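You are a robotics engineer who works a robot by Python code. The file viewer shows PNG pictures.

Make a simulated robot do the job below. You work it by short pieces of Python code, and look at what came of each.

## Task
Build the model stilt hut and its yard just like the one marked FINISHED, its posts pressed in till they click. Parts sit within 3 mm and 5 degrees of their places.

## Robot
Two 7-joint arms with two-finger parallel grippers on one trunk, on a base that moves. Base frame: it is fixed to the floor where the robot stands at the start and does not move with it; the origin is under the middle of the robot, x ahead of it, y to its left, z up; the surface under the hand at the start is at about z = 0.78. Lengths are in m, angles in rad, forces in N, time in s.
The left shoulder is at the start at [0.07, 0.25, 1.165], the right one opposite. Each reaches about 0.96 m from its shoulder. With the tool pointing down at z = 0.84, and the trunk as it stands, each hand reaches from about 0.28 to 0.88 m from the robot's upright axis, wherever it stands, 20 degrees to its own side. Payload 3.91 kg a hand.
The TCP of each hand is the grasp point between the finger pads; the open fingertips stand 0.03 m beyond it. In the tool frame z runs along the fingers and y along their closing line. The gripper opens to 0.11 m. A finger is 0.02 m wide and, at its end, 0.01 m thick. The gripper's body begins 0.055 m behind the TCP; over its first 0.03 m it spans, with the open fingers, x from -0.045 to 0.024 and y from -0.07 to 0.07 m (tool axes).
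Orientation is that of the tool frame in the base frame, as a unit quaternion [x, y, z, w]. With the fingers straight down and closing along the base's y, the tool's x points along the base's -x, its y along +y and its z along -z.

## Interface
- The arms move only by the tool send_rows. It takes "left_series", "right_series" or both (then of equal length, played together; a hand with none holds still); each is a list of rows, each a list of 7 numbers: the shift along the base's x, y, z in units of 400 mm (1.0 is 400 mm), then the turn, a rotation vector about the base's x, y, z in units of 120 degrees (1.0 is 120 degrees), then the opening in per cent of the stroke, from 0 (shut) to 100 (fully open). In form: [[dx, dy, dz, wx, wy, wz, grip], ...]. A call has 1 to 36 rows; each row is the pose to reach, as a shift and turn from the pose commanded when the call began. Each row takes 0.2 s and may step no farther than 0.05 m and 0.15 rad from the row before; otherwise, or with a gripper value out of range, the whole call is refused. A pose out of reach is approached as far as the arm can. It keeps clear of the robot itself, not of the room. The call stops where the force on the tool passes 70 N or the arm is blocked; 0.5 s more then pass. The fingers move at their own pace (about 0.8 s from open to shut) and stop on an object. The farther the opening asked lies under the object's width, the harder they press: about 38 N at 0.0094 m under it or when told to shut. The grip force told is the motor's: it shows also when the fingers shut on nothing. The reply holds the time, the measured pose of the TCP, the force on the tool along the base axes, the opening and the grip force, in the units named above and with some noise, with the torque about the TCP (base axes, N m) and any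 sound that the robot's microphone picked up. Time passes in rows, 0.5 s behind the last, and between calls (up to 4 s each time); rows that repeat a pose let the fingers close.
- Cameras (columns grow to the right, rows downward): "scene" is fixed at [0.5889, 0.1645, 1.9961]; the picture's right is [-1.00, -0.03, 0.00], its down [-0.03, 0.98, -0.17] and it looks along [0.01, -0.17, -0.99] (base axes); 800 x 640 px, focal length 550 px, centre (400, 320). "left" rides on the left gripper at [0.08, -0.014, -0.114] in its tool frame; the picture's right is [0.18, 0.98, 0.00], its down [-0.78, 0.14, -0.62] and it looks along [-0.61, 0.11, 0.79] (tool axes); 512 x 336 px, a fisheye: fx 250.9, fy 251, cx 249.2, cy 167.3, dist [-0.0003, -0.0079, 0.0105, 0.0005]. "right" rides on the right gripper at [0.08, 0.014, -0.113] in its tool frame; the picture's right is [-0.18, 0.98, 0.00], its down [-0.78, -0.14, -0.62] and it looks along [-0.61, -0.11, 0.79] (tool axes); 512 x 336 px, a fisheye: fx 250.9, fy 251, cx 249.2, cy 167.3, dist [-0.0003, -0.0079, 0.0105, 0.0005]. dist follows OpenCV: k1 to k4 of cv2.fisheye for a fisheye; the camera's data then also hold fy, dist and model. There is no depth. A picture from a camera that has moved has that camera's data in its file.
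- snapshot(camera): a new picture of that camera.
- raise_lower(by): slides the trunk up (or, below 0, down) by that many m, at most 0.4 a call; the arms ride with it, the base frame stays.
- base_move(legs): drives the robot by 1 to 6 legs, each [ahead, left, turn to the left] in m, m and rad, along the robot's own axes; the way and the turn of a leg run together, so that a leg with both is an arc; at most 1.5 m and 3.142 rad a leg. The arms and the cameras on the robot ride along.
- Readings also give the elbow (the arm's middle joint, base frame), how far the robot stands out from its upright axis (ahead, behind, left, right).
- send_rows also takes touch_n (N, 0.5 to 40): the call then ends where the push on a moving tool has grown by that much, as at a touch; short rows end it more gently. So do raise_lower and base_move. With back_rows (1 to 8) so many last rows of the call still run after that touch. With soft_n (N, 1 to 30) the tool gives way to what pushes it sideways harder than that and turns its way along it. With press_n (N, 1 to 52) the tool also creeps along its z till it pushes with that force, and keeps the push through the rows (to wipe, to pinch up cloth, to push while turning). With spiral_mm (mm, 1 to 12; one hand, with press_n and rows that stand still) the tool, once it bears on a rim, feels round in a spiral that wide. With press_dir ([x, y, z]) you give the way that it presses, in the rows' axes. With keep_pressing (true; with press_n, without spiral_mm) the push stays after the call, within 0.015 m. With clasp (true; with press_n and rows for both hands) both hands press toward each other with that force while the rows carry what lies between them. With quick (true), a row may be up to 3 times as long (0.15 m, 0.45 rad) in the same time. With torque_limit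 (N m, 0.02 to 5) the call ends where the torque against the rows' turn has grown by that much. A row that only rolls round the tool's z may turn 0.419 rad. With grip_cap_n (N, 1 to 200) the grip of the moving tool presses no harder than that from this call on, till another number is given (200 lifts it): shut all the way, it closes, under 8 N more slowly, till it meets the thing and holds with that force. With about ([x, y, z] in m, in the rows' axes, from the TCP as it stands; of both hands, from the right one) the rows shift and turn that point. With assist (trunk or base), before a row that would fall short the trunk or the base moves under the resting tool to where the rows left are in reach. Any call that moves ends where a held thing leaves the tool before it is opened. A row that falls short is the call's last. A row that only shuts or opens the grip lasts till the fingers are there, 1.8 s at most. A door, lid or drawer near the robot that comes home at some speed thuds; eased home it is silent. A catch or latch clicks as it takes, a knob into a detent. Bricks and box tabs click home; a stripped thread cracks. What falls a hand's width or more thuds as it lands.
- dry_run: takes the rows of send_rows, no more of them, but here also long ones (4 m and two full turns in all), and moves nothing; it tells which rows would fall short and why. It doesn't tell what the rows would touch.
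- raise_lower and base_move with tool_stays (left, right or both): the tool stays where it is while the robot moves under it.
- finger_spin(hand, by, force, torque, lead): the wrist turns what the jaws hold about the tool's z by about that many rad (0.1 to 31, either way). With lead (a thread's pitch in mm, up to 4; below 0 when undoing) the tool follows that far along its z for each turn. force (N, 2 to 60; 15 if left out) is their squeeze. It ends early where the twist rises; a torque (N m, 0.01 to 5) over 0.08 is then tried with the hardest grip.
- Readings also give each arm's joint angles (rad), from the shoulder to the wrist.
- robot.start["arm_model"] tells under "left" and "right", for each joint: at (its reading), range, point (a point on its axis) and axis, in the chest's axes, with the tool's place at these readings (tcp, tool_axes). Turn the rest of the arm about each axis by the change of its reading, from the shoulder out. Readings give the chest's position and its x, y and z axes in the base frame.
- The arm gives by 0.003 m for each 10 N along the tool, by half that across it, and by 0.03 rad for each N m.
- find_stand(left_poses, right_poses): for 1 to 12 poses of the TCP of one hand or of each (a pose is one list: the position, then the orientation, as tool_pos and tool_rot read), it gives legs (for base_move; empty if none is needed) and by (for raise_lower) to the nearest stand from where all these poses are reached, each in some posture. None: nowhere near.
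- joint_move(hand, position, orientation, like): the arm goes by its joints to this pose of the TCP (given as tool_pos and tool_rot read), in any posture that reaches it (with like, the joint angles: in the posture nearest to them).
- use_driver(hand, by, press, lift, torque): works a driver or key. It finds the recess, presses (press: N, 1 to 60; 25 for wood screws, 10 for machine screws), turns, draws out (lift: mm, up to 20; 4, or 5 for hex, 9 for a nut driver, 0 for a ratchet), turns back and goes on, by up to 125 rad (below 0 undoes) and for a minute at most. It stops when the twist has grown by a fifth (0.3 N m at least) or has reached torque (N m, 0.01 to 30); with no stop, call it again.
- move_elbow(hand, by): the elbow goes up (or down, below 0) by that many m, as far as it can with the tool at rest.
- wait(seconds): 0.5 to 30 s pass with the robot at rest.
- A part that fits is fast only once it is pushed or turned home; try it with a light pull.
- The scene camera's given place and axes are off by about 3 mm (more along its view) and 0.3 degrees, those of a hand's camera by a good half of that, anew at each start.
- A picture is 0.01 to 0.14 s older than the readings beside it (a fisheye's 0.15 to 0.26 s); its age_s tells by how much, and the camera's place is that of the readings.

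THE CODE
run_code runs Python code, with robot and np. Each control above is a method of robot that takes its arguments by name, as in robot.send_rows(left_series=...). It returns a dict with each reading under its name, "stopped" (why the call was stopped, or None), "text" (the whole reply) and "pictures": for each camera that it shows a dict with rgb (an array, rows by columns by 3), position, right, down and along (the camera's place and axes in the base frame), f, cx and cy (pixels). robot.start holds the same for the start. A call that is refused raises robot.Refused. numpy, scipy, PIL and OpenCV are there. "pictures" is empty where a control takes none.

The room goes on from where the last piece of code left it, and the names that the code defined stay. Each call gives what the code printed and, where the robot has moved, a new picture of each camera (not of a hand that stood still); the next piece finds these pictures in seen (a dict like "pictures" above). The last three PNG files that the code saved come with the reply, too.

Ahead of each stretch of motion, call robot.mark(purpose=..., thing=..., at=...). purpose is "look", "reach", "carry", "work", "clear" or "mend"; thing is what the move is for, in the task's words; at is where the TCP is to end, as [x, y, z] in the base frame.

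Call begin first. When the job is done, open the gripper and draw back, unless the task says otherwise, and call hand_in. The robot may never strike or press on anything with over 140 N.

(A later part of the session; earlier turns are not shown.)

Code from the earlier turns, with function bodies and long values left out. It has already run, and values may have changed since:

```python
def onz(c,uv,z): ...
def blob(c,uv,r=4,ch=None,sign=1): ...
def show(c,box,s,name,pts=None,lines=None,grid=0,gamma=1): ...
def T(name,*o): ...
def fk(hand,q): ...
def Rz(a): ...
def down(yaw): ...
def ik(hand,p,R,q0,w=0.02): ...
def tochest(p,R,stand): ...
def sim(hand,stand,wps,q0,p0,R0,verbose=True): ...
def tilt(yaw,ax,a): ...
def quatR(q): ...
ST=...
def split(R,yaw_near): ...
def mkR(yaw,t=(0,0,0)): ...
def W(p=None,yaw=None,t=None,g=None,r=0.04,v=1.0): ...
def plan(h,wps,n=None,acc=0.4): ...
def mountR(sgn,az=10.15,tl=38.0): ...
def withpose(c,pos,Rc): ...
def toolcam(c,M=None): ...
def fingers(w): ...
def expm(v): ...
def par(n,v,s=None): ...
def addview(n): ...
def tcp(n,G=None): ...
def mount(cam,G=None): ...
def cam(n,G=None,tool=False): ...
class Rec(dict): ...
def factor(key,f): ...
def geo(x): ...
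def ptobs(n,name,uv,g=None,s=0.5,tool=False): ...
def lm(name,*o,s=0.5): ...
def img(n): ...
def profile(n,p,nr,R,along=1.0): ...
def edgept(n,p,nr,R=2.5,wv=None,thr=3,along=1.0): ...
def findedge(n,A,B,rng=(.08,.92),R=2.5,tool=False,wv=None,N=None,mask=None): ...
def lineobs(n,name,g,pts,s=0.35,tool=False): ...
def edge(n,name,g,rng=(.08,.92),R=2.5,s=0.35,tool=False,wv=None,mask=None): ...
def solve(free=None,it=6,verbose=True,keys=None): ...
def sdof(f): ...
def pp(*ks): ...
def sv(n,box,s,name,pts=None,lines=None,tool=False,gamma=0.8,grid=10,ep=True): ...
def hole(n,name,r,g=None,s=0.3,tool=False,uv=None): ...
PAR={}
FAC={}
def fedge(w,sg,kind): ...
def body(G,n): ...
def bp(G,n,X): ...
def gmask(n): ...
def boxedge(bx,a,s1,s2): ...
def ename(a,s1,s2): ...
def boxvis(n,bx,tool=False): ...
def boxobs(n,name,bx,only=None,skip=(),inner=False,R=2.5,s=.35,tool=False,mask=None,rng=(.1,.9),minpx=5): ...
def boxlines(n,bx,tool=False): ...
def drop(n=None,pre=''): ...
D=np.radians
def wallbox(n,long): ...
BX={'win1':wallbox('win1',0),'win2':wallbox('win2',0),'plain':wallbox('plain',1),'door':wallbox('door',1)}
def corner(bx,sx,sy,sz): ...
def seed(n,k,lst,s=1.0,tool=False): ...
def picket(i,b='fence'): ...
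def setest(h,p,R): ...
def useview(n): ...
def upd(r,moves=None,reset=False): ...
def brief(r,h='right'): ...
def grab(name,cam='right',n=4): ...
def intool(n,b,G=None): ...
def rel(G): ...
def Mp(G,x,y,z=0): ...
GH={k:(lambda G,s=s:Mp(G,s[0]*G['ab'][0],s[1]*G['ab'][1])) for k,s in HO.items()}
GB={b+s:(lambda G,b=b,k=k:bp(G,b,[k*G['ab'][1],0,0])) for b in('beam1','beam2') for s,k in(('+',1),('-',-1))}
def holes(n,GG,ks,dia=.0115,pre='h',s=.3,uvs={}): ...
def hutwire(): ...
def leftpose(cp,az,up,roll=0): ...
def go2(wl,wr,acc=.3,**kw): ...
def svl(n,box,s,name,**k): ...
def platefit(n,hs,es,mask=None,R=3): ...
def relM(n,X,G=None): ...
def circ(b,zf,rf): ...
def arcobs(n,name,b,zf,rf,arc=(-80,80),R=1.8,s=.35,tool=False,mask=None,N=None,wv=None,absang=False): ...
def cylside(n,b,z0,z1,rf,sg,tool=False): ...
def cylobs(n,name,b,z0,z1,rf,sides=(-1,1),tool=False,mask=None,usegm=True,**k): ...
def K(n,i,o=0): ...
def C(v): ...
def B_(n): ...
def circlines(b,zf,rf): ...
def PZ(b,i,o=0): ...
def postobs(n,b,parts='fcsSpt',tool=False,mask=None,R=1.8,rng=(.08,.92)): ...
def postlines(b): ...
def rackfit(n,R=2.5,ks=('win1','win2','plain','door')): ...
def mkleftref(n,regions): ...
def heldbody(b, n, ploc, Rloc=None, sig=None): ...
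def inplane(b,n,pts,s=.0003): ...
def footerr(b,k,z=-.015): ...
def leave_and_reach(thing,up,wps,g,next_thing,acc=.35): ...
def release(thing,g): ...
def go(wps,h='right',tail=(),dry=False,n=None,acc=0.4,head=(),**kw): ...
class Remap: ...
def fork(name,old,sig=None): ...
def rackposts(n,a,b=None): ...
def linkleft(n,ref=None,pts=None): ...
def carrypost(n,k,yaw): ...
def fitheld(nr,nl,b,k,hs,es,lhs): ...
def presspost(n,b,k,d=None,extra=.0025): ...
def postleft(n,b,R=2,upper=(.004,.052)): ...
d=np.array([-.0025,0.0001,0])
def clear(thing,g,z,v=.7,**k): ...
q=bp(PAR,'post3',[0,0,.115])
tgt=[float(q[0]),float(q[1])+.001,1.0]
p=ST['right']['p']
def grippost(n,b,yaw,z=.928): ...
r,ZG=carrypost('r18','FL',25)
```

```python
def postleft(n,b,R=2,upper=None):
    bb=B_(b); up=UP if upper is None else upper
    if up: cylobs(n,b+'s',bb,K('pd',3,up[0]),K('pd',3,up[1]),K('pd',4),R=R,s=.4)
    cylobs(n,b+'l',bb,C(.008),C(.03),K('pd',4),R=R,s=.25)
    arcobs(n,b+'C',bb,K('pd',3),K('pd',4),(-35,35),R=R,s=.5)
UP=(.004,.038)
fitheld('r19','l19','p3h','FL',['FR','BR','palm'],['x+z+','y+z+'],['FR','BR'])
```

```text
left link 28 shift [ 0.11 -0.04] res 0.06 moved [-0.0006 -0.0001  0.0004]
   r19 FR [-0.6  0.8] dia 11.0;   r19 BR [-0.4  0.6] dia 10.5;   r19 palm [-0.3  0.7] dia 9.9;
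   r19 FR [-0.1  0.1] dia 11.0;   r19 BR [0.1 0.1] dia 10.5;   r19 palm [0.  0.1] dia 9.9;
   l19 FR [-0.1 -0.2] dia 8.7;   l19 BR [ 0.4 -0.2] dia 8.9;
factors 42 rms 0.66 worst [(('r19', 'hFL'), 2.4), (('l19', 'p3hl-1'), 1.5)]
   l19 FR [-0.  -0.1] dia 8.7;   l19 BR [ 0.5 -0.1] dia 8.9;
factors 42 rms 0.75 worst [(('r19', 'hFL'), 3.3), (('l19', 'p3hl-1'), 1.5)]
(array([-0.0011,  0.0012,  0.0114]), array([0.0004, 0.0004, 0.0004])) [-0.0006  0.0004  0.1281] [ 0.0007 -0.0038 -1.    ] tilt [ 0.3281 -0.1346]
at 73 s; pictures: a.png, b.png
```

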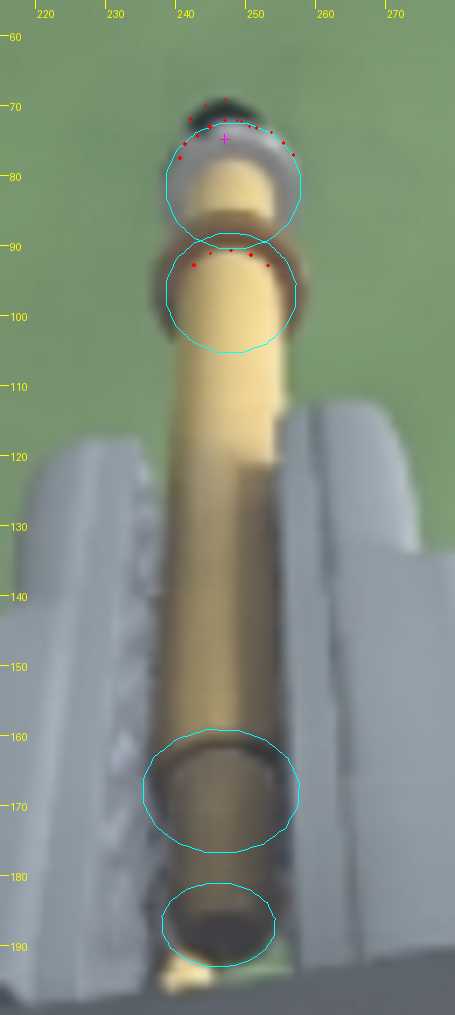

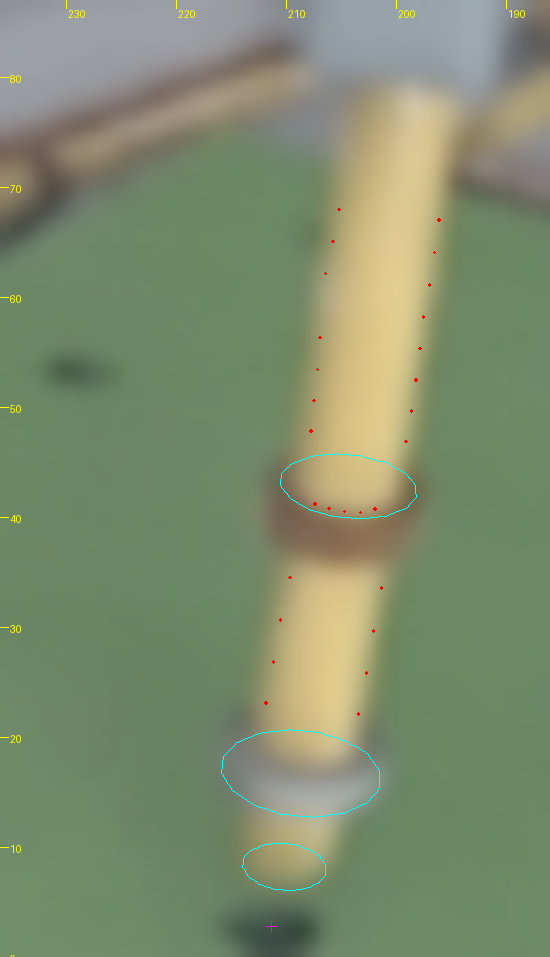

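```python
FAC.pop(('r19','hFL'))
def presspost(n,b,k,d=None,extra=.003):
    useview(n); p=ST['right']['p']; e=bp(PAR,b,[0,0,-.014])-GH[k](PAR); d=np.r_[-e[:2]*.9,0] if d is None else np.array(d)
    tgt=p+d+[0,0,-(e[2]+.014+extra)]
    robot.mark(purpose='work',thing='post',at=[float(x) for x in tgt])
    return go([W(p+d+[0,0,-(e[2]-.005)],v=.1,r=0.002),W(tgt,v=.055)],touch_n=13,acc=.1)
r=presspost('r19','p3h','FL')
grab('l20','left'); svl('l20',(185,0,235,90),10,'b.png',pts=[GH['FL'](PAR)])
```

```text
grip [0, 0, 0, 0, 0, 0, 0, 0, 0, 0, 0, 0]
t 75.2 stop: stopped in row 9 (right hand): the force on the tool changed by as much as was asked; the commanded pose now lies on the row's line, as far along as the tool got | est [0.4344 0.4028 0.9458] 24.96 read [0.4344 0.4028 0.9458] yaw 24.96 tilt [ 0.27 -0.17] 
    F [-0.3, 0.3, 0.3] Tq [0.0, -0.07, -0.03] w 0.011 gf 38.7 q [1.471, 0.075, -1.506, 1.356, -1.688, 1.6, -1.644] elb [0.5429, 0.0425, 1.1309]
   > stopped in row 9 (right hand): the force on the tool changed by as much as was asked; the commanded pose now lies on the row's line, as far along as the tool got
at 75 s; pictures: scene, right, b.png
```

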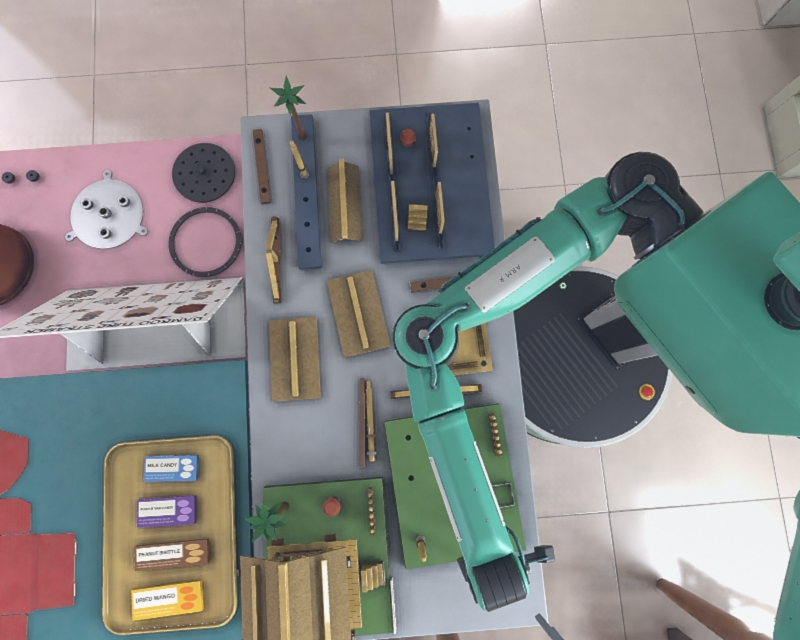

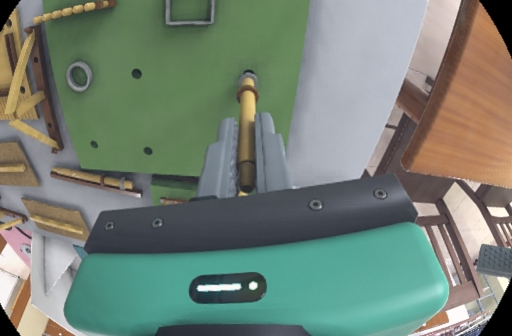

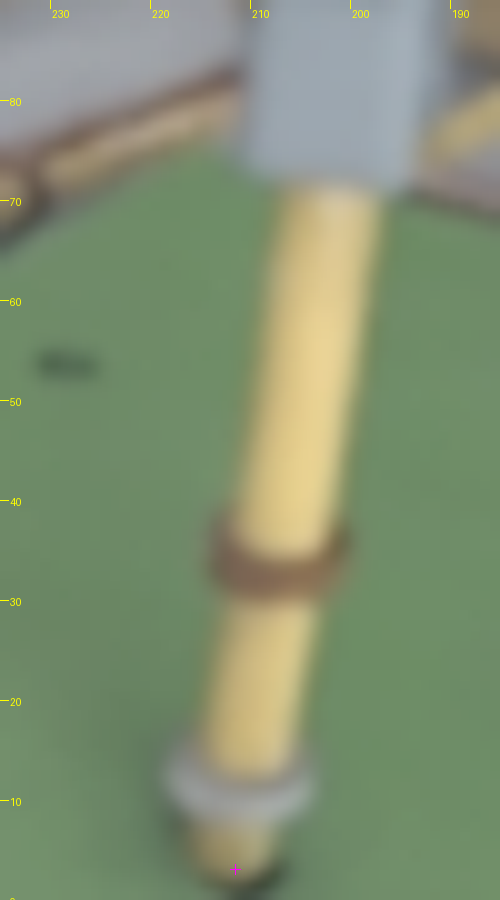

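```python
grab('r20'); fitheld('r20','l20','p3i','FL',['FR','BR','palm'],['x+z+','y+z+'],['FR','BR']); FAC.pop(('r20','hFL'),None)
print(split(tcp('r19')[1],20),split(tcp('r20')[1],20),tcp('r20')[0]-tcp('r19')[0])
```

```text
left link 32 shift [-0.09  0.4 ] res 0.11 moved [-0.0002  0.0003 -0.0003]
   r20 FR [ 1.4 -0.9] dia 10.7;   r20 BR [ 1.  -0.5] dia 10.6;   r20 palm [ 0.8 -0.6] dia 10.1;
   r20 FR [ 0.2 -0.2] dia 10.7;   r20 BR [0.1 0. ] dia 10.5;   r20 palm [-0. -0.] dia 10.1;
   l20 FR [-0.3 -0.1] dia 8.9;   l20 BR [ 0.  -0.2] dia 9.4;
factors 49 rms 0.89 worst [(('r20', 'hFL'), 4.4), (('l20', 'p3il-1'), 1.8)]
   l20 FR [-0.3 -0.1] dia 8.9;   l20 BR [ 0.1 -0.2] dia 9.4;
factors 49 rms 0.91 worst [(('r20', 'hFL'), 4.5), (('l20', 'p3il-1'), 1.9)]
(array([ 0.0019,  0.0002, -0.0006]), array([0.0004, 0.0004, 0.0004])) [-0.0007  0.0004  0.1279] [ 0.0001 -0.0036 -1.    ] tilt [ 0.2695 -0.2057]
(np.float64(24.98694639475111), array([ 0.0025, -0.0007,  0.    ])) (np.float64(25.009993363485663), array([ 0.0025, -0.0027,  0.    ])) [ 0.0027 -0.0009 -0.0122]
at 75 s; pictures: a.png, b.png
```

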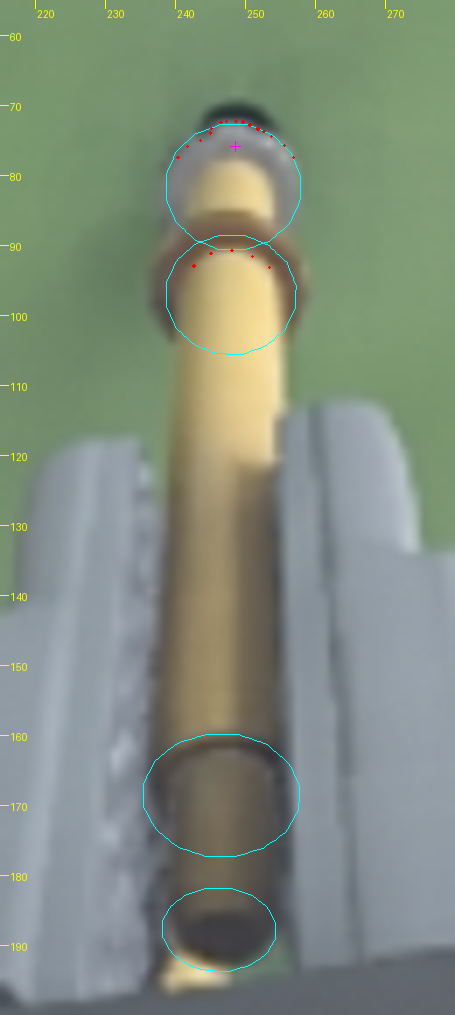

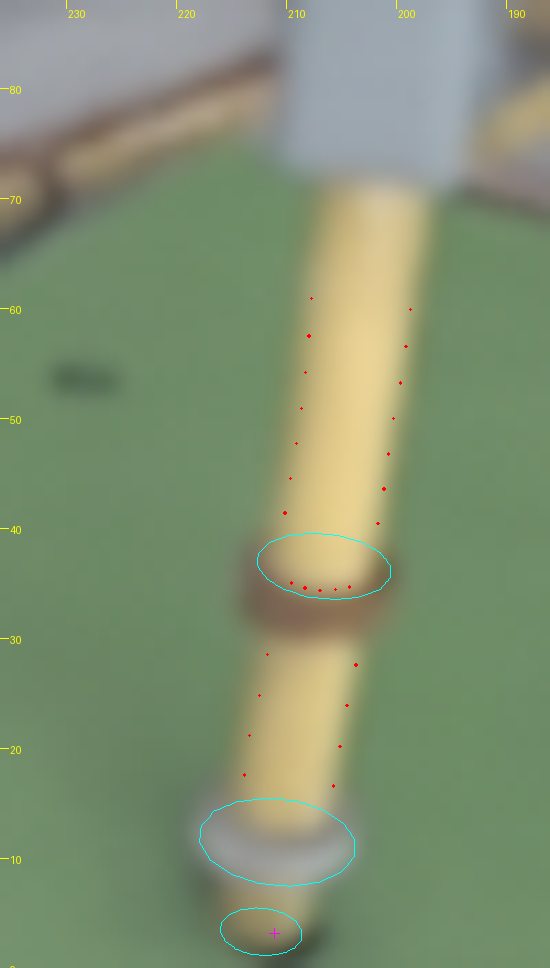

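```python
useview('r20'); p=ST['right']['p']; d=np.array([-.0018,-0.0002,0]); tgt=p+d+[0,0,-.0165]
robot.mark(purpose='work',thing='post',at=[float(x) for x in tgt])
r=go([W(p+d+[0,0,.0006],v=.04,r=0),W(tgt,v=.05)],touch_n=14,acc=.1)
grab('l21','left'); svl('l21',(185,0,235,90),10,'b.png',pts=[GH['FL'](PAR)])
```

```text
grip [0, 0, 0, 0, 0, 0, 0, 0, 0]
t 77.3 stop: None | est [0.433  0.4011 0.9301] 25.01 read [0.4329 0.4004 0.9334] yaw 25.07 tilt [ 0.5  -0.12] 
    F [1.5, 5.1, 8.6] Tq [0.14, 0.0, 0.03] w 0.011 gf 38.0 q [1.452, 0.077, -1.518, 1.361, -1.703, 1.578, -1.639] elb [0.547, 0.0403, 1.1213]
   > heard: snap
at 77 s; pictures: scene, right, b.png
```

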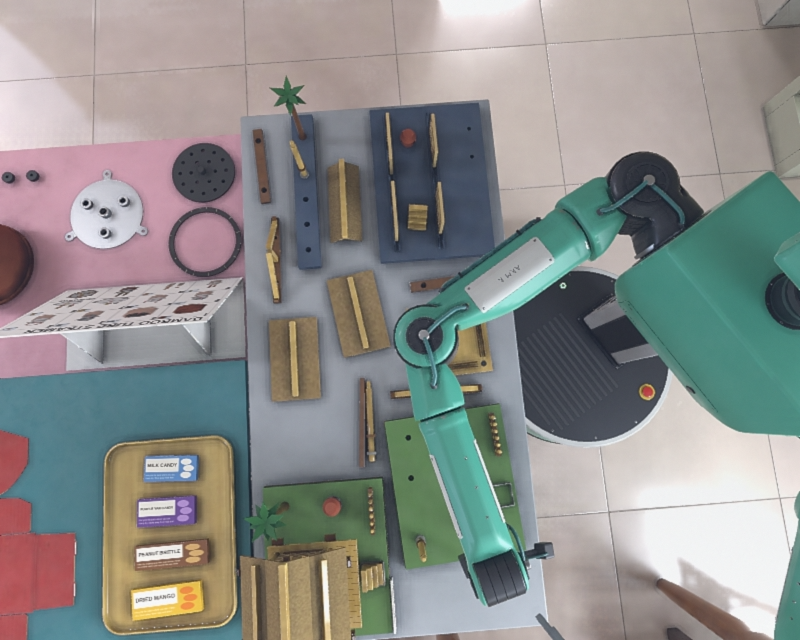

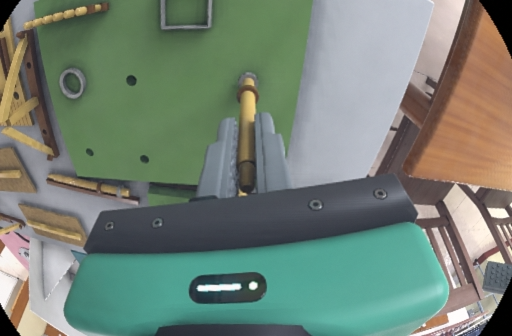

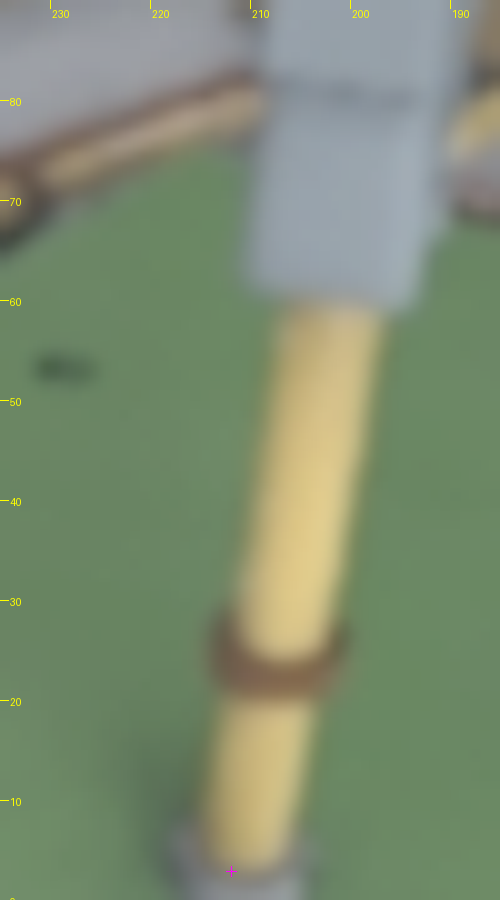

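```python
r=clear('post',32,1.005)
assert 'heard' not in r['text'] and r['right_width']>.03
grab('r21')
q=bp(PAR,'post4',[0,0,.115]); tgt=[float(q[0]),float(q[1])+.002,1.0]
robot.mark(purpose='reach',thing='post',at=tgt)
p=ST['right']['p']
r=go([W([p[0]+.04,p[1]-.08,1.025],12,r=.04),W([q[0]-.015,q[1]+.07,1.025],-84,(0,0,0),34,r=.04),W(tgt)],acc=.35)
grab('r22'); grab('s22','scene'); grab('l22','left',8)
rackfit('r22',ks=('door','win2')); rackposts('r22','post4')
sv('r22',(0,0,360,230),3.8,'a.png',lines=postlines('post4')+boxlines('r22',BX['prack'])+sum([boxlines('r22',BX[k]) for k in('win2','door','rack')],[]))
pp('T:r22','post4')
```

```text
grip [32, 32, 32, 32, 32]
t 80.0 stop: None | est [0.433  0.4011 1.005 ] 25.01 read [0.4344 0.3984 1.0046] yaw 25.07 tilt [0.17 0.27] 
    F [-0.2, -0.2, -0.7] Tq [-0.02, -0.04, 0.02] w 0.0349 gf 0.0 q [1.545, 0.077, -1.457, 1.368, -1.621, 1.67, -1.634] elb [0.55, 0.0432, 1.1591]
grip [32, 32, 32, 32, 32, 32, 32, 33, 33, 33, 33, 33, 33, 33, 33, 34, 34, 34, 34, 34, 34, 34]
t 85.4 stop: None | est [ 0.8234 -0.3671  1.    ] -84.00 read [ 0.825  -0.3684  0.9984] yaw -83.92 tilt [ 0.25 -0.07] 
    F [0.1, 0.3, 0.0] Tq [0.03, -0.01, -0.01] w 0.0368 gf 0.2 q [1.306, 1.6, -1.255, 1.365, -1.571, 1.614, -1.253] elb [0.4746, -0.5017, 1.1717]
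  T:r22 [ 0.8244 -0.368   0.9984 -0.0001  0.001   0.0013] +- [0.22 0.32 0.42 1.38 1.2  1.01]
  post4 [ 0.8231 -0.3692  0.8003  0.0002  0.0029  0.    ] +- [0.26 0.33 0.2  3.44 2.33 0.1 ]
at 85 s; pictures: scene, right, a.png
```

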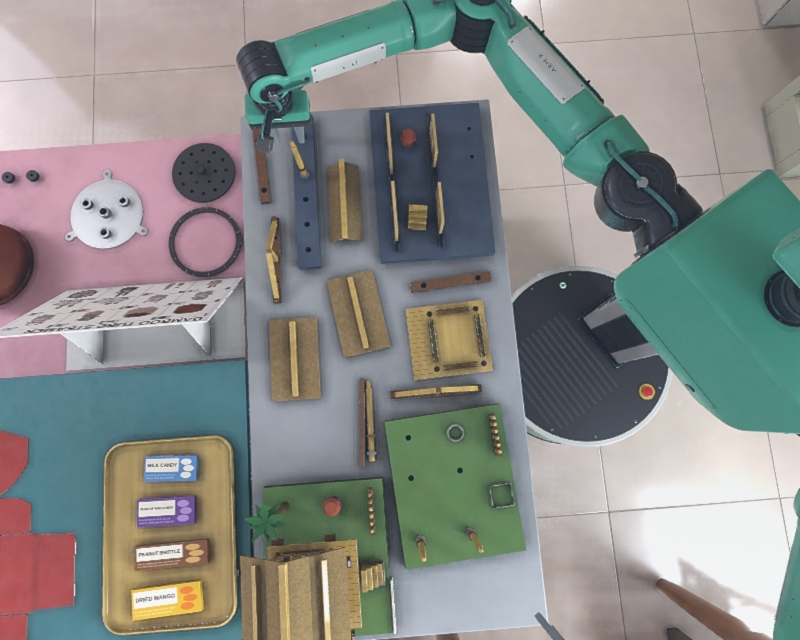

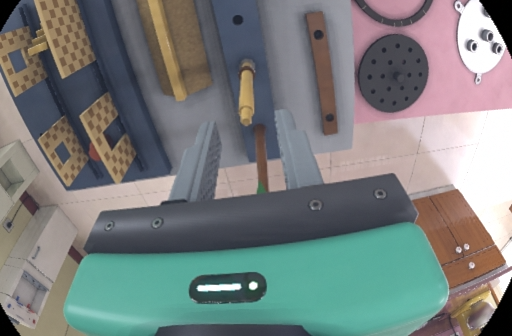

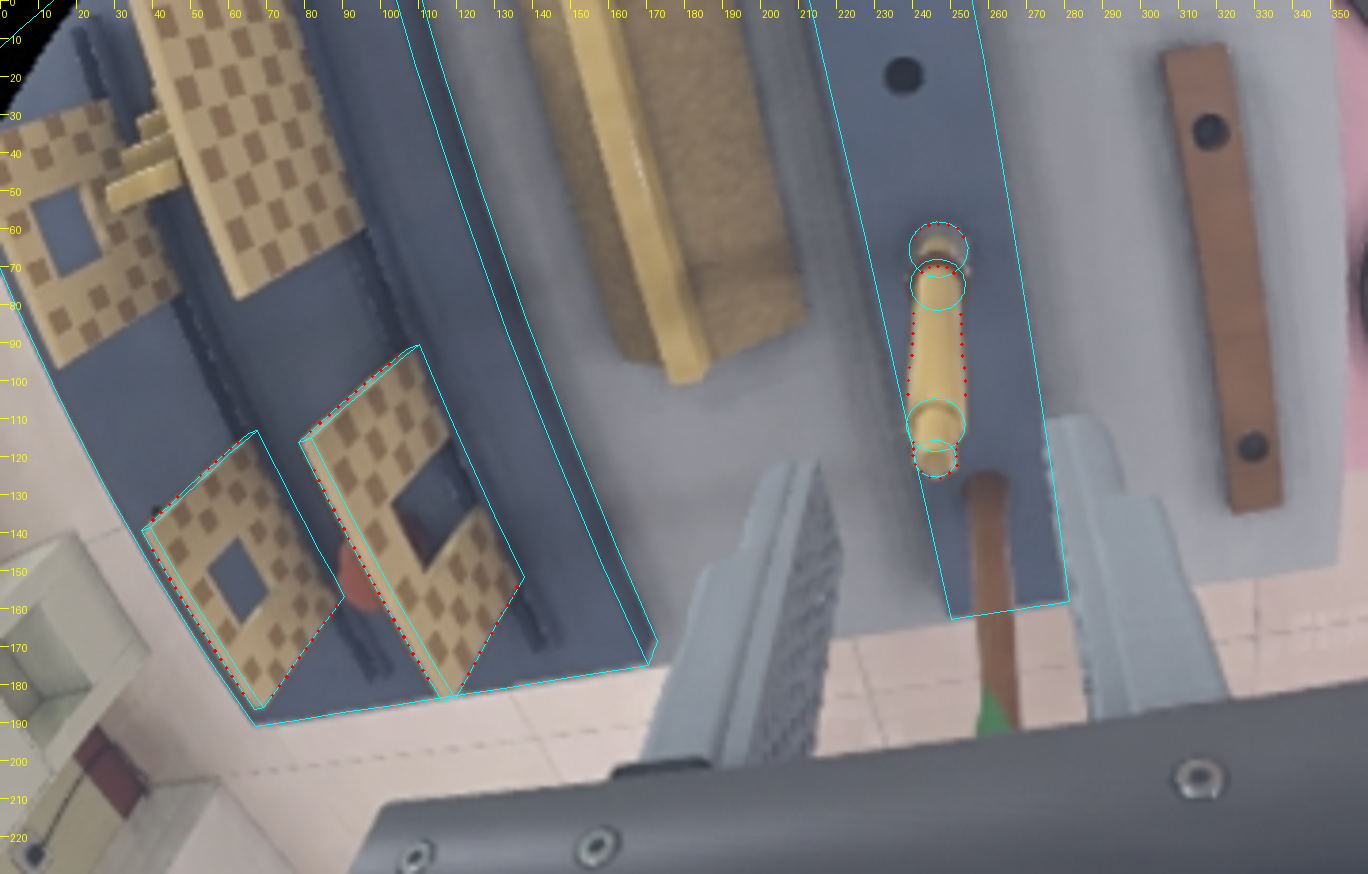

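```python
holes('r22',GB,['beam2+','beam2-'],pre='')
r=grippost('r22','post4',-84,.932); assert .009<r['right_width']<.013
grab('r23'); rackfit('r23',ks=('door','win2')); postobs('r23','post4','f'); solve(free=['T:r23']); pp('T:r23')
def carrypost(n,k,yaw,hv=.027):
    useview(n); p=ST['right']['p']; ZG=p[2]
    h=GH[k](PAR); tgt=[float(h[0]),float(h[1]),float(h[2]+hv+(ZG-0.800))]
    robot.mark(purpose='carry',thing='post',at=tgt)
    return go([W([p[0],p[1],p[2]+.025],v=.35,r=0.004),W([p[0],p[1],1.04],v=.8,r=.05),W([h[0],h[1],1.04],yaw,(0,0,0),r=.05),W(tgt,v=.5)],acc=.3),ZG
r,ZG=carrypost('r23','BR',22,.021)
grab('r24'); grab('l24','left',8)
UP=(.004,.02)
sv('r24',(60,0,460,220),3.4,'c.png',pts=[g(PAR) for g in GH.values()],lines=boxlines('r24',BX['plate']))
fitheld('r24','l24','p4h','BR',['palm'],['x+z+','y-z+'],['FR']); FAC.pop(('r24','hBR'),None); solve(free=['T:r24','T:l24','p4h','M']); print(footerr('p4h','BR'))
```

```text
r22 beam2+ [-0.6  0.5] dia 12.4;   r22 beam2- [-1.  -0.4] dia 11.5;
grip [34, 32, 29, 27, 26, 0]
t 87.3 stop: None | est [ 0.8234 -0.3693  0.932 ] -84.00 read [ 0.8227 -0.3684  0.9321] yaw -83.92 tilt [0. 0.] 
    F [-0.3, -0.7, -0.1] Tq [0.03, -0.02, 0.03] w 0.0111 gf 37.4 q [1.201, 1.593, -1.33, 1.363, -1.536, 1.447, -1.253] elb [0.475, -0.5011, 1.1682]
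factors 7 rms 0.80 worst []
  T:r23 [ 0.8229 -0.3667  0.9324  0.0004  0.0011  0.0009] +- [0.37 0.32 0.4  1.42 1.27 1.05]
grip [0, 0, 0, 0, 0, 0, 0, 0, 0, 0, 0, 0, 0, 0, 0, 0, 0, 0, 0, 0, 0, 0, 0, 0]
t 93.3 stop: None | est [0.5583 0.2992 0.9577] 22.00 read [0.5584 0.2965 0.9586] yaw 21.79 tilt [0. 0.] 
    F [0.2, 0.8, 0.5] Tq [-0.01, -0.01, -0.02] w 0.0112 gf 38.0 q [1.426, 0.401, -1.407, 1.513, -1.714, 1.667, -1.77] elb [0.6004, -0.0732, 1.1176]
left link 31 shift [ 0.16 -0.11] res 0.09 moved [-0.0003 -0.0002  0.0003]
   r24 palm [ 0.1 -0.2] dia 11.1;
   r24 palm [0.1 0.1] dia 11.1;
   l24 FR [-0. -0.] dia 8.7;
factors 53 rms 0.76 worst [(('l24', 'p4hl-1'), 2.7), (('r24', 'hBR'), 2.1), (('l24', 'p4hs-1'), 1.9)]
   l24 FR [0. 0.] dia 8.7;
factors 53 rms 0.77 worst [(('l24', 'p4hl-1'), 2.6), (('r24', 'hBR'), 2.2), (('l24', 'p4hs-1'), 1.8)]
(array([ 0.0023, -0.0021,  0.0058]), array([0.0005, 0.0004, 0.0006])) [-0.0023  0.0003  0.1325] [ 0.0013 -0.0026 -1.    ] tilt [ 0.1423 -0.0783]
factors 52 rms 0.71 worst [(('l24', 'p4hl-1'), 2.7), (('l24', 'p4hs-1'), 1.9)]
(array([ 0.0023, -0.0019,  0.006 ]), array([0.0005, 0.0005, 0.0006]))
at 93 s; pictures: scene, right, c.png, a.png, b.png
```

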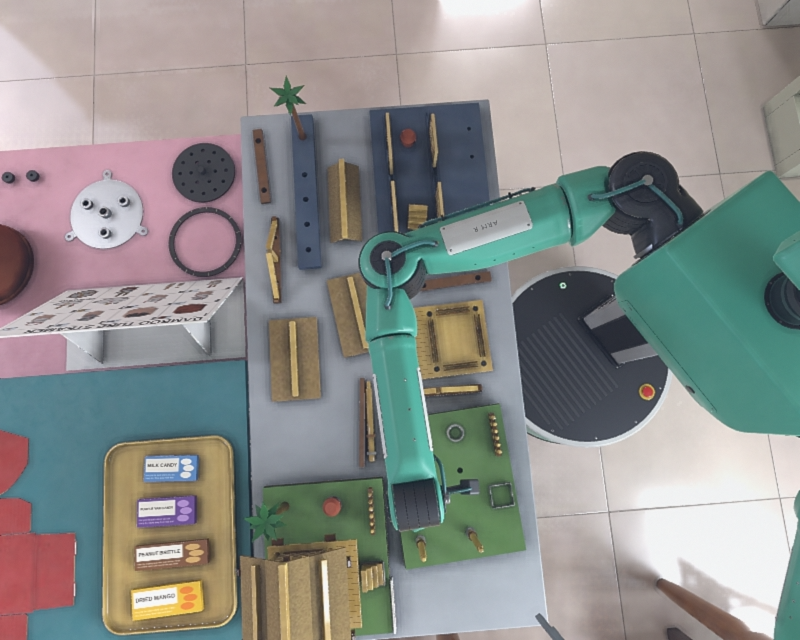

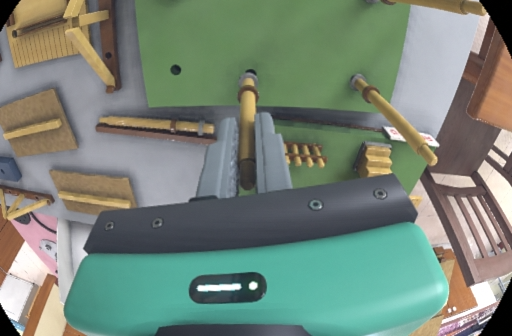

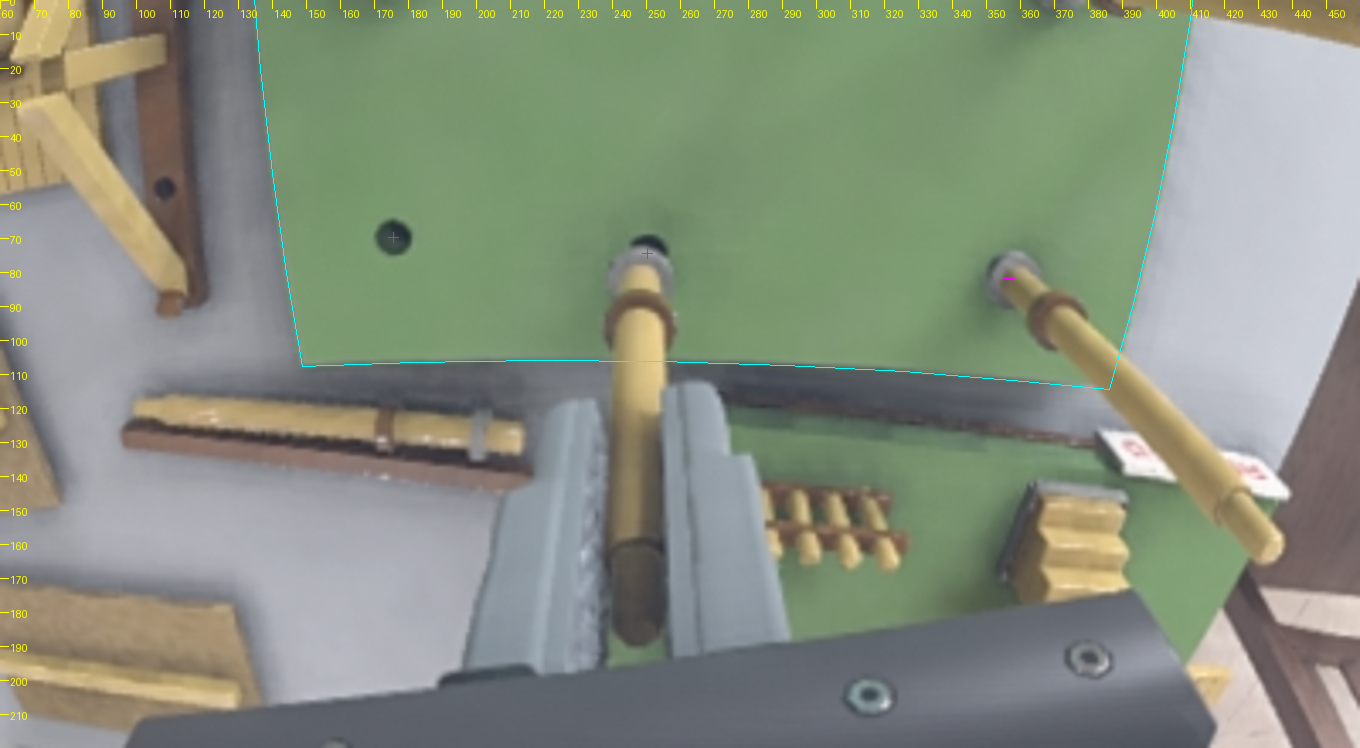

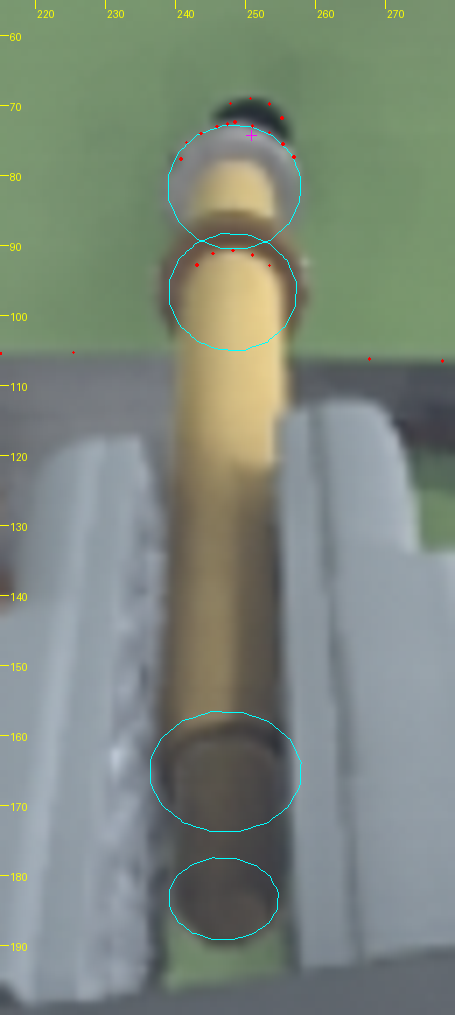

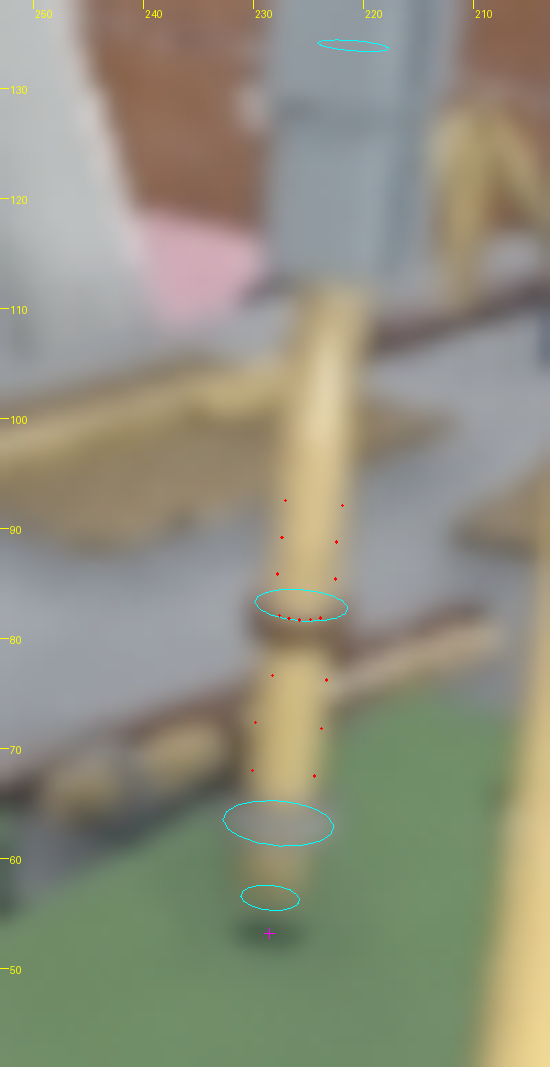

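```python
useview('r24'); p=ST['right']['p']; d=np.array([-.0025,0.0020,0]); tgt=p+d+[0,0,-.0238]
robot.mark(purpose='work',thing='post',at=[float(x) for x in tgt])
r=go([W(p+d+[0,0,-.002],v=.05,r=0.001),W(tgt,v=.055)],touch_n=13,acc=.1)
grab('l25','left'); svl('l25',(205,40,255,140),10,'b.png',pts=[GH['BR'](PAR)])
```

```text
grip [0, 0, 0, 0, 0, 0, 0, 0, 0, 0, 0]
t 95.9 stop: None | est [0.556  0.2982 0.9341] 21.69 read [0.5574 0.2989 0.9364] yaw 21.79 tilt [-0.09 -0.13] 
    F [2.3, -1.4, 5.0] Tq [-0.04, -0.06, 0.04] w 0.0112 gf 37.9 q [1.4, 0.394, -1.424, 1.506, -1.738, 1.641, -1.77] elb [0.5974, -0.0684, 1.107]
   > heard: snap
at 96 s; pictures: scene, right, b.png
```

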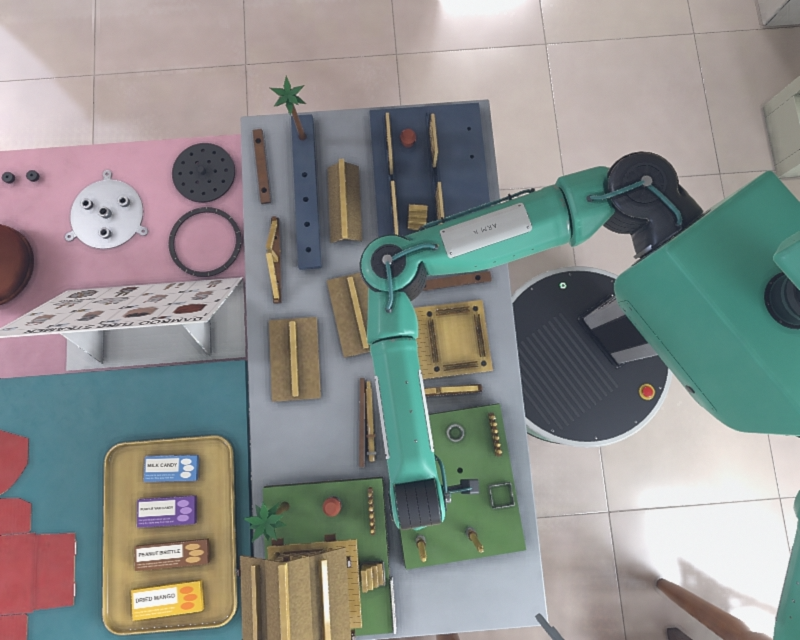

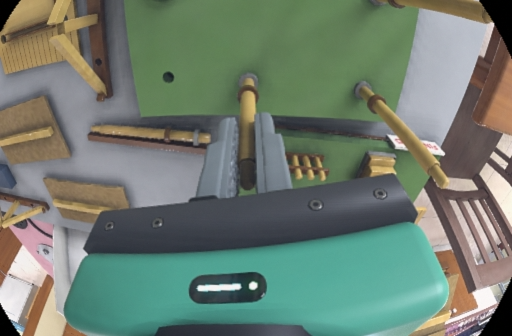

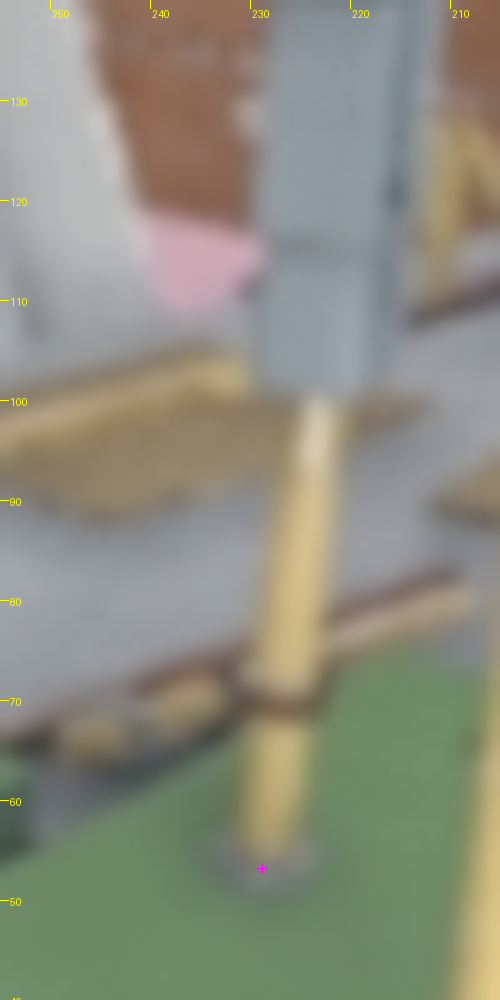

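```python
grab('r25')
# lying post: body z axis runs from the foot to the top
par('fp',[.655,.243,.790,D(2.5),D(-1.7)],[1,1,1,1,1])
def FPB(G):
    x,y,z,yw,el=G['fp']; d=np.array([np.sin(yw)*np.cos(el),-np.cos(yw)*np.cos(el),np.sin(el)]); e1=np.array([np.cos(yw),np.sin(yw),0]); return np.array([x,y,z]),np.c_[e1,np.cross(d,e1),d]
FPp=lambda s:(lambda G:FPB(G)[0]+FPB(G)[1][:,2]*s)
par('ridge',[.671,.185,.790,0,0,D(91.5)],[1,1,1,1e-4,1e-4,1]); par('rd',[.185,.010,.010],[.01,.002,.002])
BX['ridge']=lambda G:(*body(G,'ridge'),-G['rd']*[.5,.5,1],G['rd']*[.5,.5,0])
factor(('c','ridgez'),lambda G:np.array([(G['ridge'][2]-G['rd'][2]-G['tab'][0])/.0001]))
factor(('c','fpz'),lambda G:np.array([(G['fp'][2]-G['pd'][0]-G['tab'][0])/.0005,(FPp(.14)(G)[2]-.006-G['tab'][0])/.0005]))
factor(('c','rackz'),lambda G:np.array([(G['prack'][2]-G['rack'][2])/.001]))
ptobs('s22','fpfl',(340+285/9,365+795/9),FPp(.002),.5); ptobs('s22','fptop',(340+257/9,365+143/9),FPp(.155),.7)
ptobs('r24','fpfl',(200.7,127.8),FPp(.002),.5); ptobs('r24','fptop',(99,120.3),FPp(.155),.8)
seed('s22','ridge',[((-1,0,1),(340+199/9,365+117/9)),((1,0,1),(340+196/9,365+922/9))]); seed('r24','ridge',[((-1,1,1),(96,127))],s=3)
solve(free=['fp','ridge','rd']); drop(pre='seed')
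for it in range(2):
    cylobs('s22','fps',FPB,C(.048),C(.135),K('pd',4),R=1.4); cylobs('r24','fps',FPB,C(.048),C(.135),K('pd',4),R=2); cylobs('r19','fps',FPB,C(.048),C(.135),K('pd',4),R=2)
    boxobs('s22','ridge',BX['ridge'],only=['y-z+','x+z+','x-z+'],R=1.4,minpx=2,rng=(.2,.8)); boxobs('r24','ridge',BX['ridge'],only=['y-z+'],R=2); boxobs('r19','ridge',BX['ridge'],only=['y-z+'],R=2)
    solve()
pp('fp','ridge','rd','tab','M','pd','prack','rack')
fl=[circlines(FPB,C(z),C(rr)) for z,rr in((0,.0098),(.042,.009),(.14,.006),(.155,.0038),(-.014,.006))]
sv('r24',(80,70,230,160),9,'a.png',lines=fl+boxlines('r24',BX['ridge']))
sv('s22',(345,370,410,475),10,'b.png',lines=fl+boxlines('s22',BX['ridge']))
print(onz(cam('s22'),[(390.5,392),(391,399),(385,422)],.79))
for s in(.06,.08,.1,.12):
    q=FPp(s)(PAR); p_,R_=body(PAR,'ridge'); l=R_.T@(q-p_); print(s,q,'gap',l[1]-PAR['rd'][1]/2-.006)
```

```text
factors 9 rms 0.24 worst []
factors 409 rms 0.59 worst [(('r10', 'p1hs-1'), 2.4), (('l24', 'p4hl-1'), 2.3), (('r24', 'p4hz'), 2.2), (('l5', 'plate:x+z+'), 2.0), (('r2', 'door:x+y-'), 1.8), (('l12', 'link'), 1.8)]
factors 409 rms 0.60 worst [(('r10', 'p1hs-1'), 2.4), (('l24', 'p4hl-1'), 2.3), (('r24', 'p4hz'), 2.2), (('l5', 'plate:x+z+'), 2.0), (('r2', 'door:x+y-'), 1.8), (('l12', 'link'), 1.8)]
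  fp [ 0.6443  0.2532  0.7904  0.0822 -0.0233] +- [0.62 0.59 0.96 5.48 4.97]
  ridge [0.6678 0.1872 0.7892 0.     0.     1.6062] +- [1.14 0.44 1.01 0.1  0.1  6.96]
  rd [0.1894 0.01   0.0081] +- [0.69 2.   0.84]
  tab [0.7811] +- [0.89]
  M [0.4961 0.3508 0.8046 0.     0.     0.1827] +- [0.3  0.28 0.65 0.1  0.1  1.31]
  pd [0.0092 0.0031 0.008  0.0428 0.0058 0.1408 0.0039 0.1554] +- [0.22 1.22 2.   0.92 0.04 1.38 0.05 1.16]
  prack [ 0.8202 -0.3339  0.8016  0.     -0.      0.1098] +- [444.52  48.99   1.11   0.1    0.1    3.82]
  rack [ 0.5318 -0.3671  0.8006 -0.      0.      0.1105] +- [ 49.3  444.49   1.06   0.1    0.1    2.13]
[[0.6083 0.1209 0.79  ]
 [0.6066 0.136  0.79  ]
 [0.6179 0.1854 0.79  ]]
0.06 [0.6492 0.1935 0.789 ] gap 0.007307772085755107
0.08 [0.6509 0.1735 0.7886] gap 0.006371515807530122
0.1 [0.6525 0.1536 0.7881] gap 0.005435259529305141
0.12 [0.6542 0.1337 0.7876] gap 0.004499003251080049
at 96 s; pictures: a.png, b.png
```

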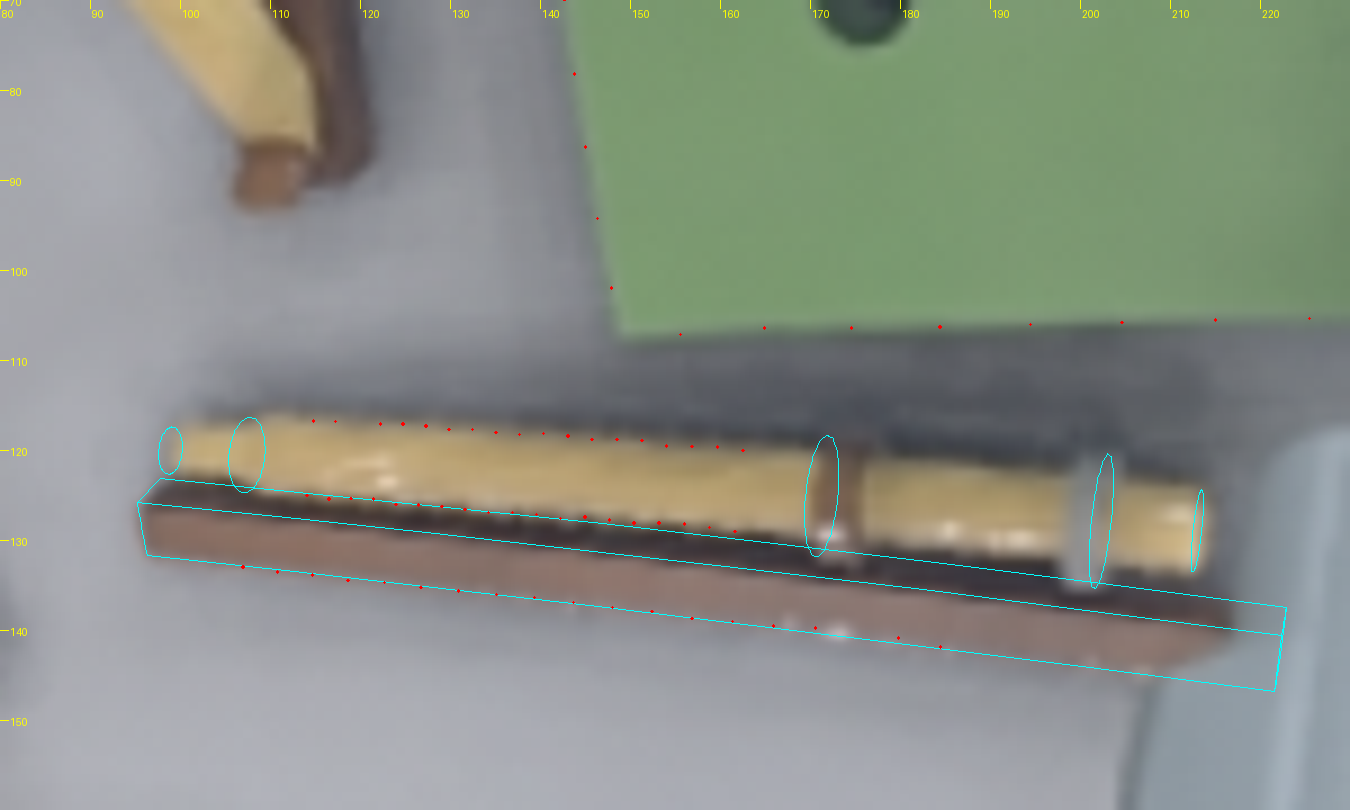

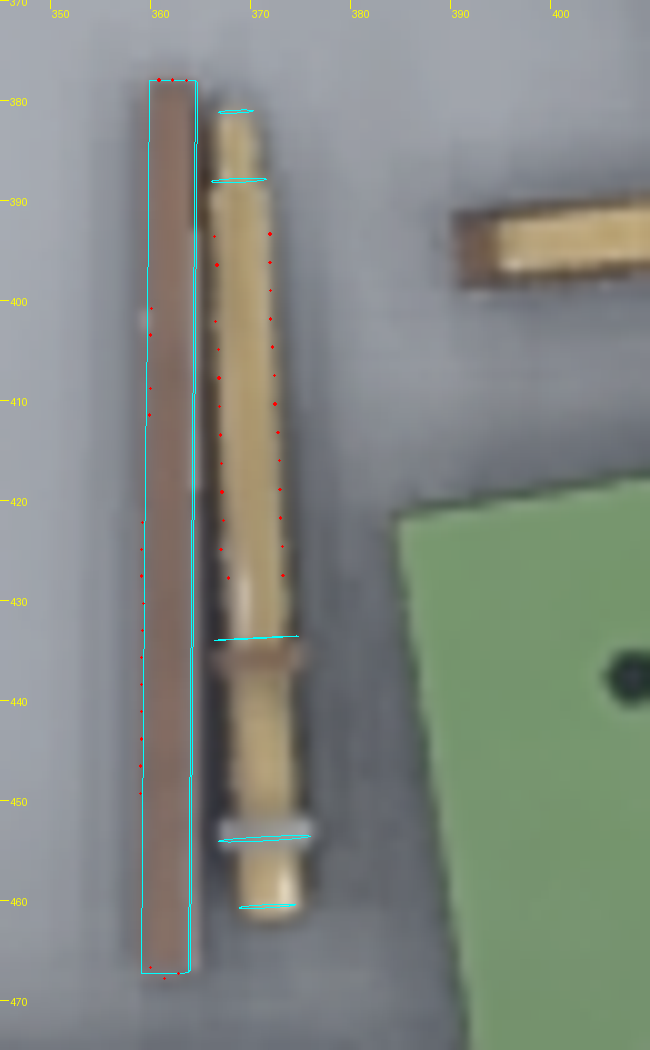

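```python
r=clear('post',30,1.005)
assert 'heard' not in r['text']
grab('r26')
def pickpose(zc,dx=0,s=.085,phi=45):
    p0,Q=FPB(PAR); a=-Q[:,2]; az=np.degrees(np.arctan2(a[1],a[0])); ah=np.array([np.cos(D(az)),np.sin(D(az)),0])
    t=np.cross([0,0,-1.],ah)*D(phi); R=mkR(az-180,t); c=FPp(s)(PAR); c=np.array([c[0],c[1],zc])+dx*R[:,1]
    return c-.03*R[:,2]+.01*R[:,0],az-180,t,R
pH,yH,tH,RH=pickpose(.825); print(pH,yH,tH,RH)
def placepose(al,phi,foot,loc):
    d=np.array([np.cos(D(al)),np.sin(D(al)),0]); t=np.cross([0,0,-1.],d)*D(90-phi); R=mkR(al,t); return foot-R@loc,t,R
pG,_,_,RG=pickpose(.782); loc=RG.T@(FPp(0)(PAR)-pG); print(loc)
stand=(0.0147,-0.0345,37.7,0)
for al in(15,30):
    pP,tP,RP=placepose(al,43.7,GH['FR'](PAR)+[0,0,.02],loc); print(al,pP,RP@loc)
    sim('right',stand,[('hover',pH,RH),('grip',pG,RG),('up',pG+[0,0,.14],RG),('place',pP+[0,0,.05],RP),('in',pP-[0,0,.02],RP)],r['right_joint angles'],ST['right']['p'],ST['right']['R'])
wp=[W([0.635,0.2,1.0],-35,tH*.3,22,r=.06),W(pH,yH,tH,17)]
go(wp,dry=True)
```

```text
grip [30, 30, 30, 30, 30]
t 98.0 stop: None | est [0.556  0.2982 1.005 ] 21.69 read [0.5558 0.3004 1.0063] yaw 21.79 tilt [ 0.25 -0.07] 
    F [0.3, -0.8, 0.2] Tq [0.0, 0.02, -0.02] w 0.0328 gf 0.1 q [1.489, 0.391, -1.372, 1.51, -1.662, 1.724, -1.759] elb [0.6043, -0.0696, 1.1447]
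[0.6524 0.1545 0.8533] -85.2896168837564 [0.7827 0.0645 0.    ] [[-0.0581  0.9966 -0.0581]
 [ 0.7047  0.0821  0.7047]
 [ 0.7071 -0.     -0.7071]]
[ 0.056  -0.      0.0841]
15 [0.4348 0.2747 0.9233] [ 0.0214  0.0057 -0.0986]
  hover    [ 0.86  0.99 -1.1   1.75 -1.64  0.76 -0.45] err 0.0000 elbow [ 0.56 -0.33  1.02]
  grip     [ 0.81  0.96 -1.12  1.69 -1.65  0.7  -0.51] err 0.0000 elbow [ 0.56 -0.33  1.  ]
  up       [ 1.    1.03 -1.05  1.84 -1.6   0.91 -0.34] err 0.0000 elbow [ 0.58 -0.34  1.06]
  place    [ 1.59  0.22 -1.76  2.02 -2.29  1.87 -0.98] err 0.0000 elbow [ 0.57 -0.    1.17]
  in       [ 1.49  0.2  -1.87  1.97 -2.41  1.81 -0.93] err 0.0000 elbow [0.57 0.   1.13]
30 [0.437  0.2694 0.9233] [ 0.0191  0.0111 -0.0986]
  hover    [ 0.86  0.99 -1.1   1.75 -1.64  0.76 -0.45] err 0.0000 elbow [ 0.56 -0.33  1.02]
  grip     [ 0.81  0.96 -1.12  1.69 -1.65  0.7  -0.51] err 0.0000 elbow [ 0.56 -0.33  1.  ]
  up       [ 1.    1.03 -1.05  1.84 -1.6   0.91 -0.34] err 0.0000 elbow [ 0.58 -0.34  1.06]
  place    [ 1.57  0.33 -1.75  2.13 -2.42  1.73 -1.2 ] err 0.0000 elbow [ 0.59 -0.04  1.16]
  in       [ 1.47  0.31 -1.86  2.08 -2.55  1.67 -1.15] err 0.0000 elbow [ 0.59 -0.04  1.12]
18 rows: every row is in reach
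at 98 s; pictures: scene, right
```

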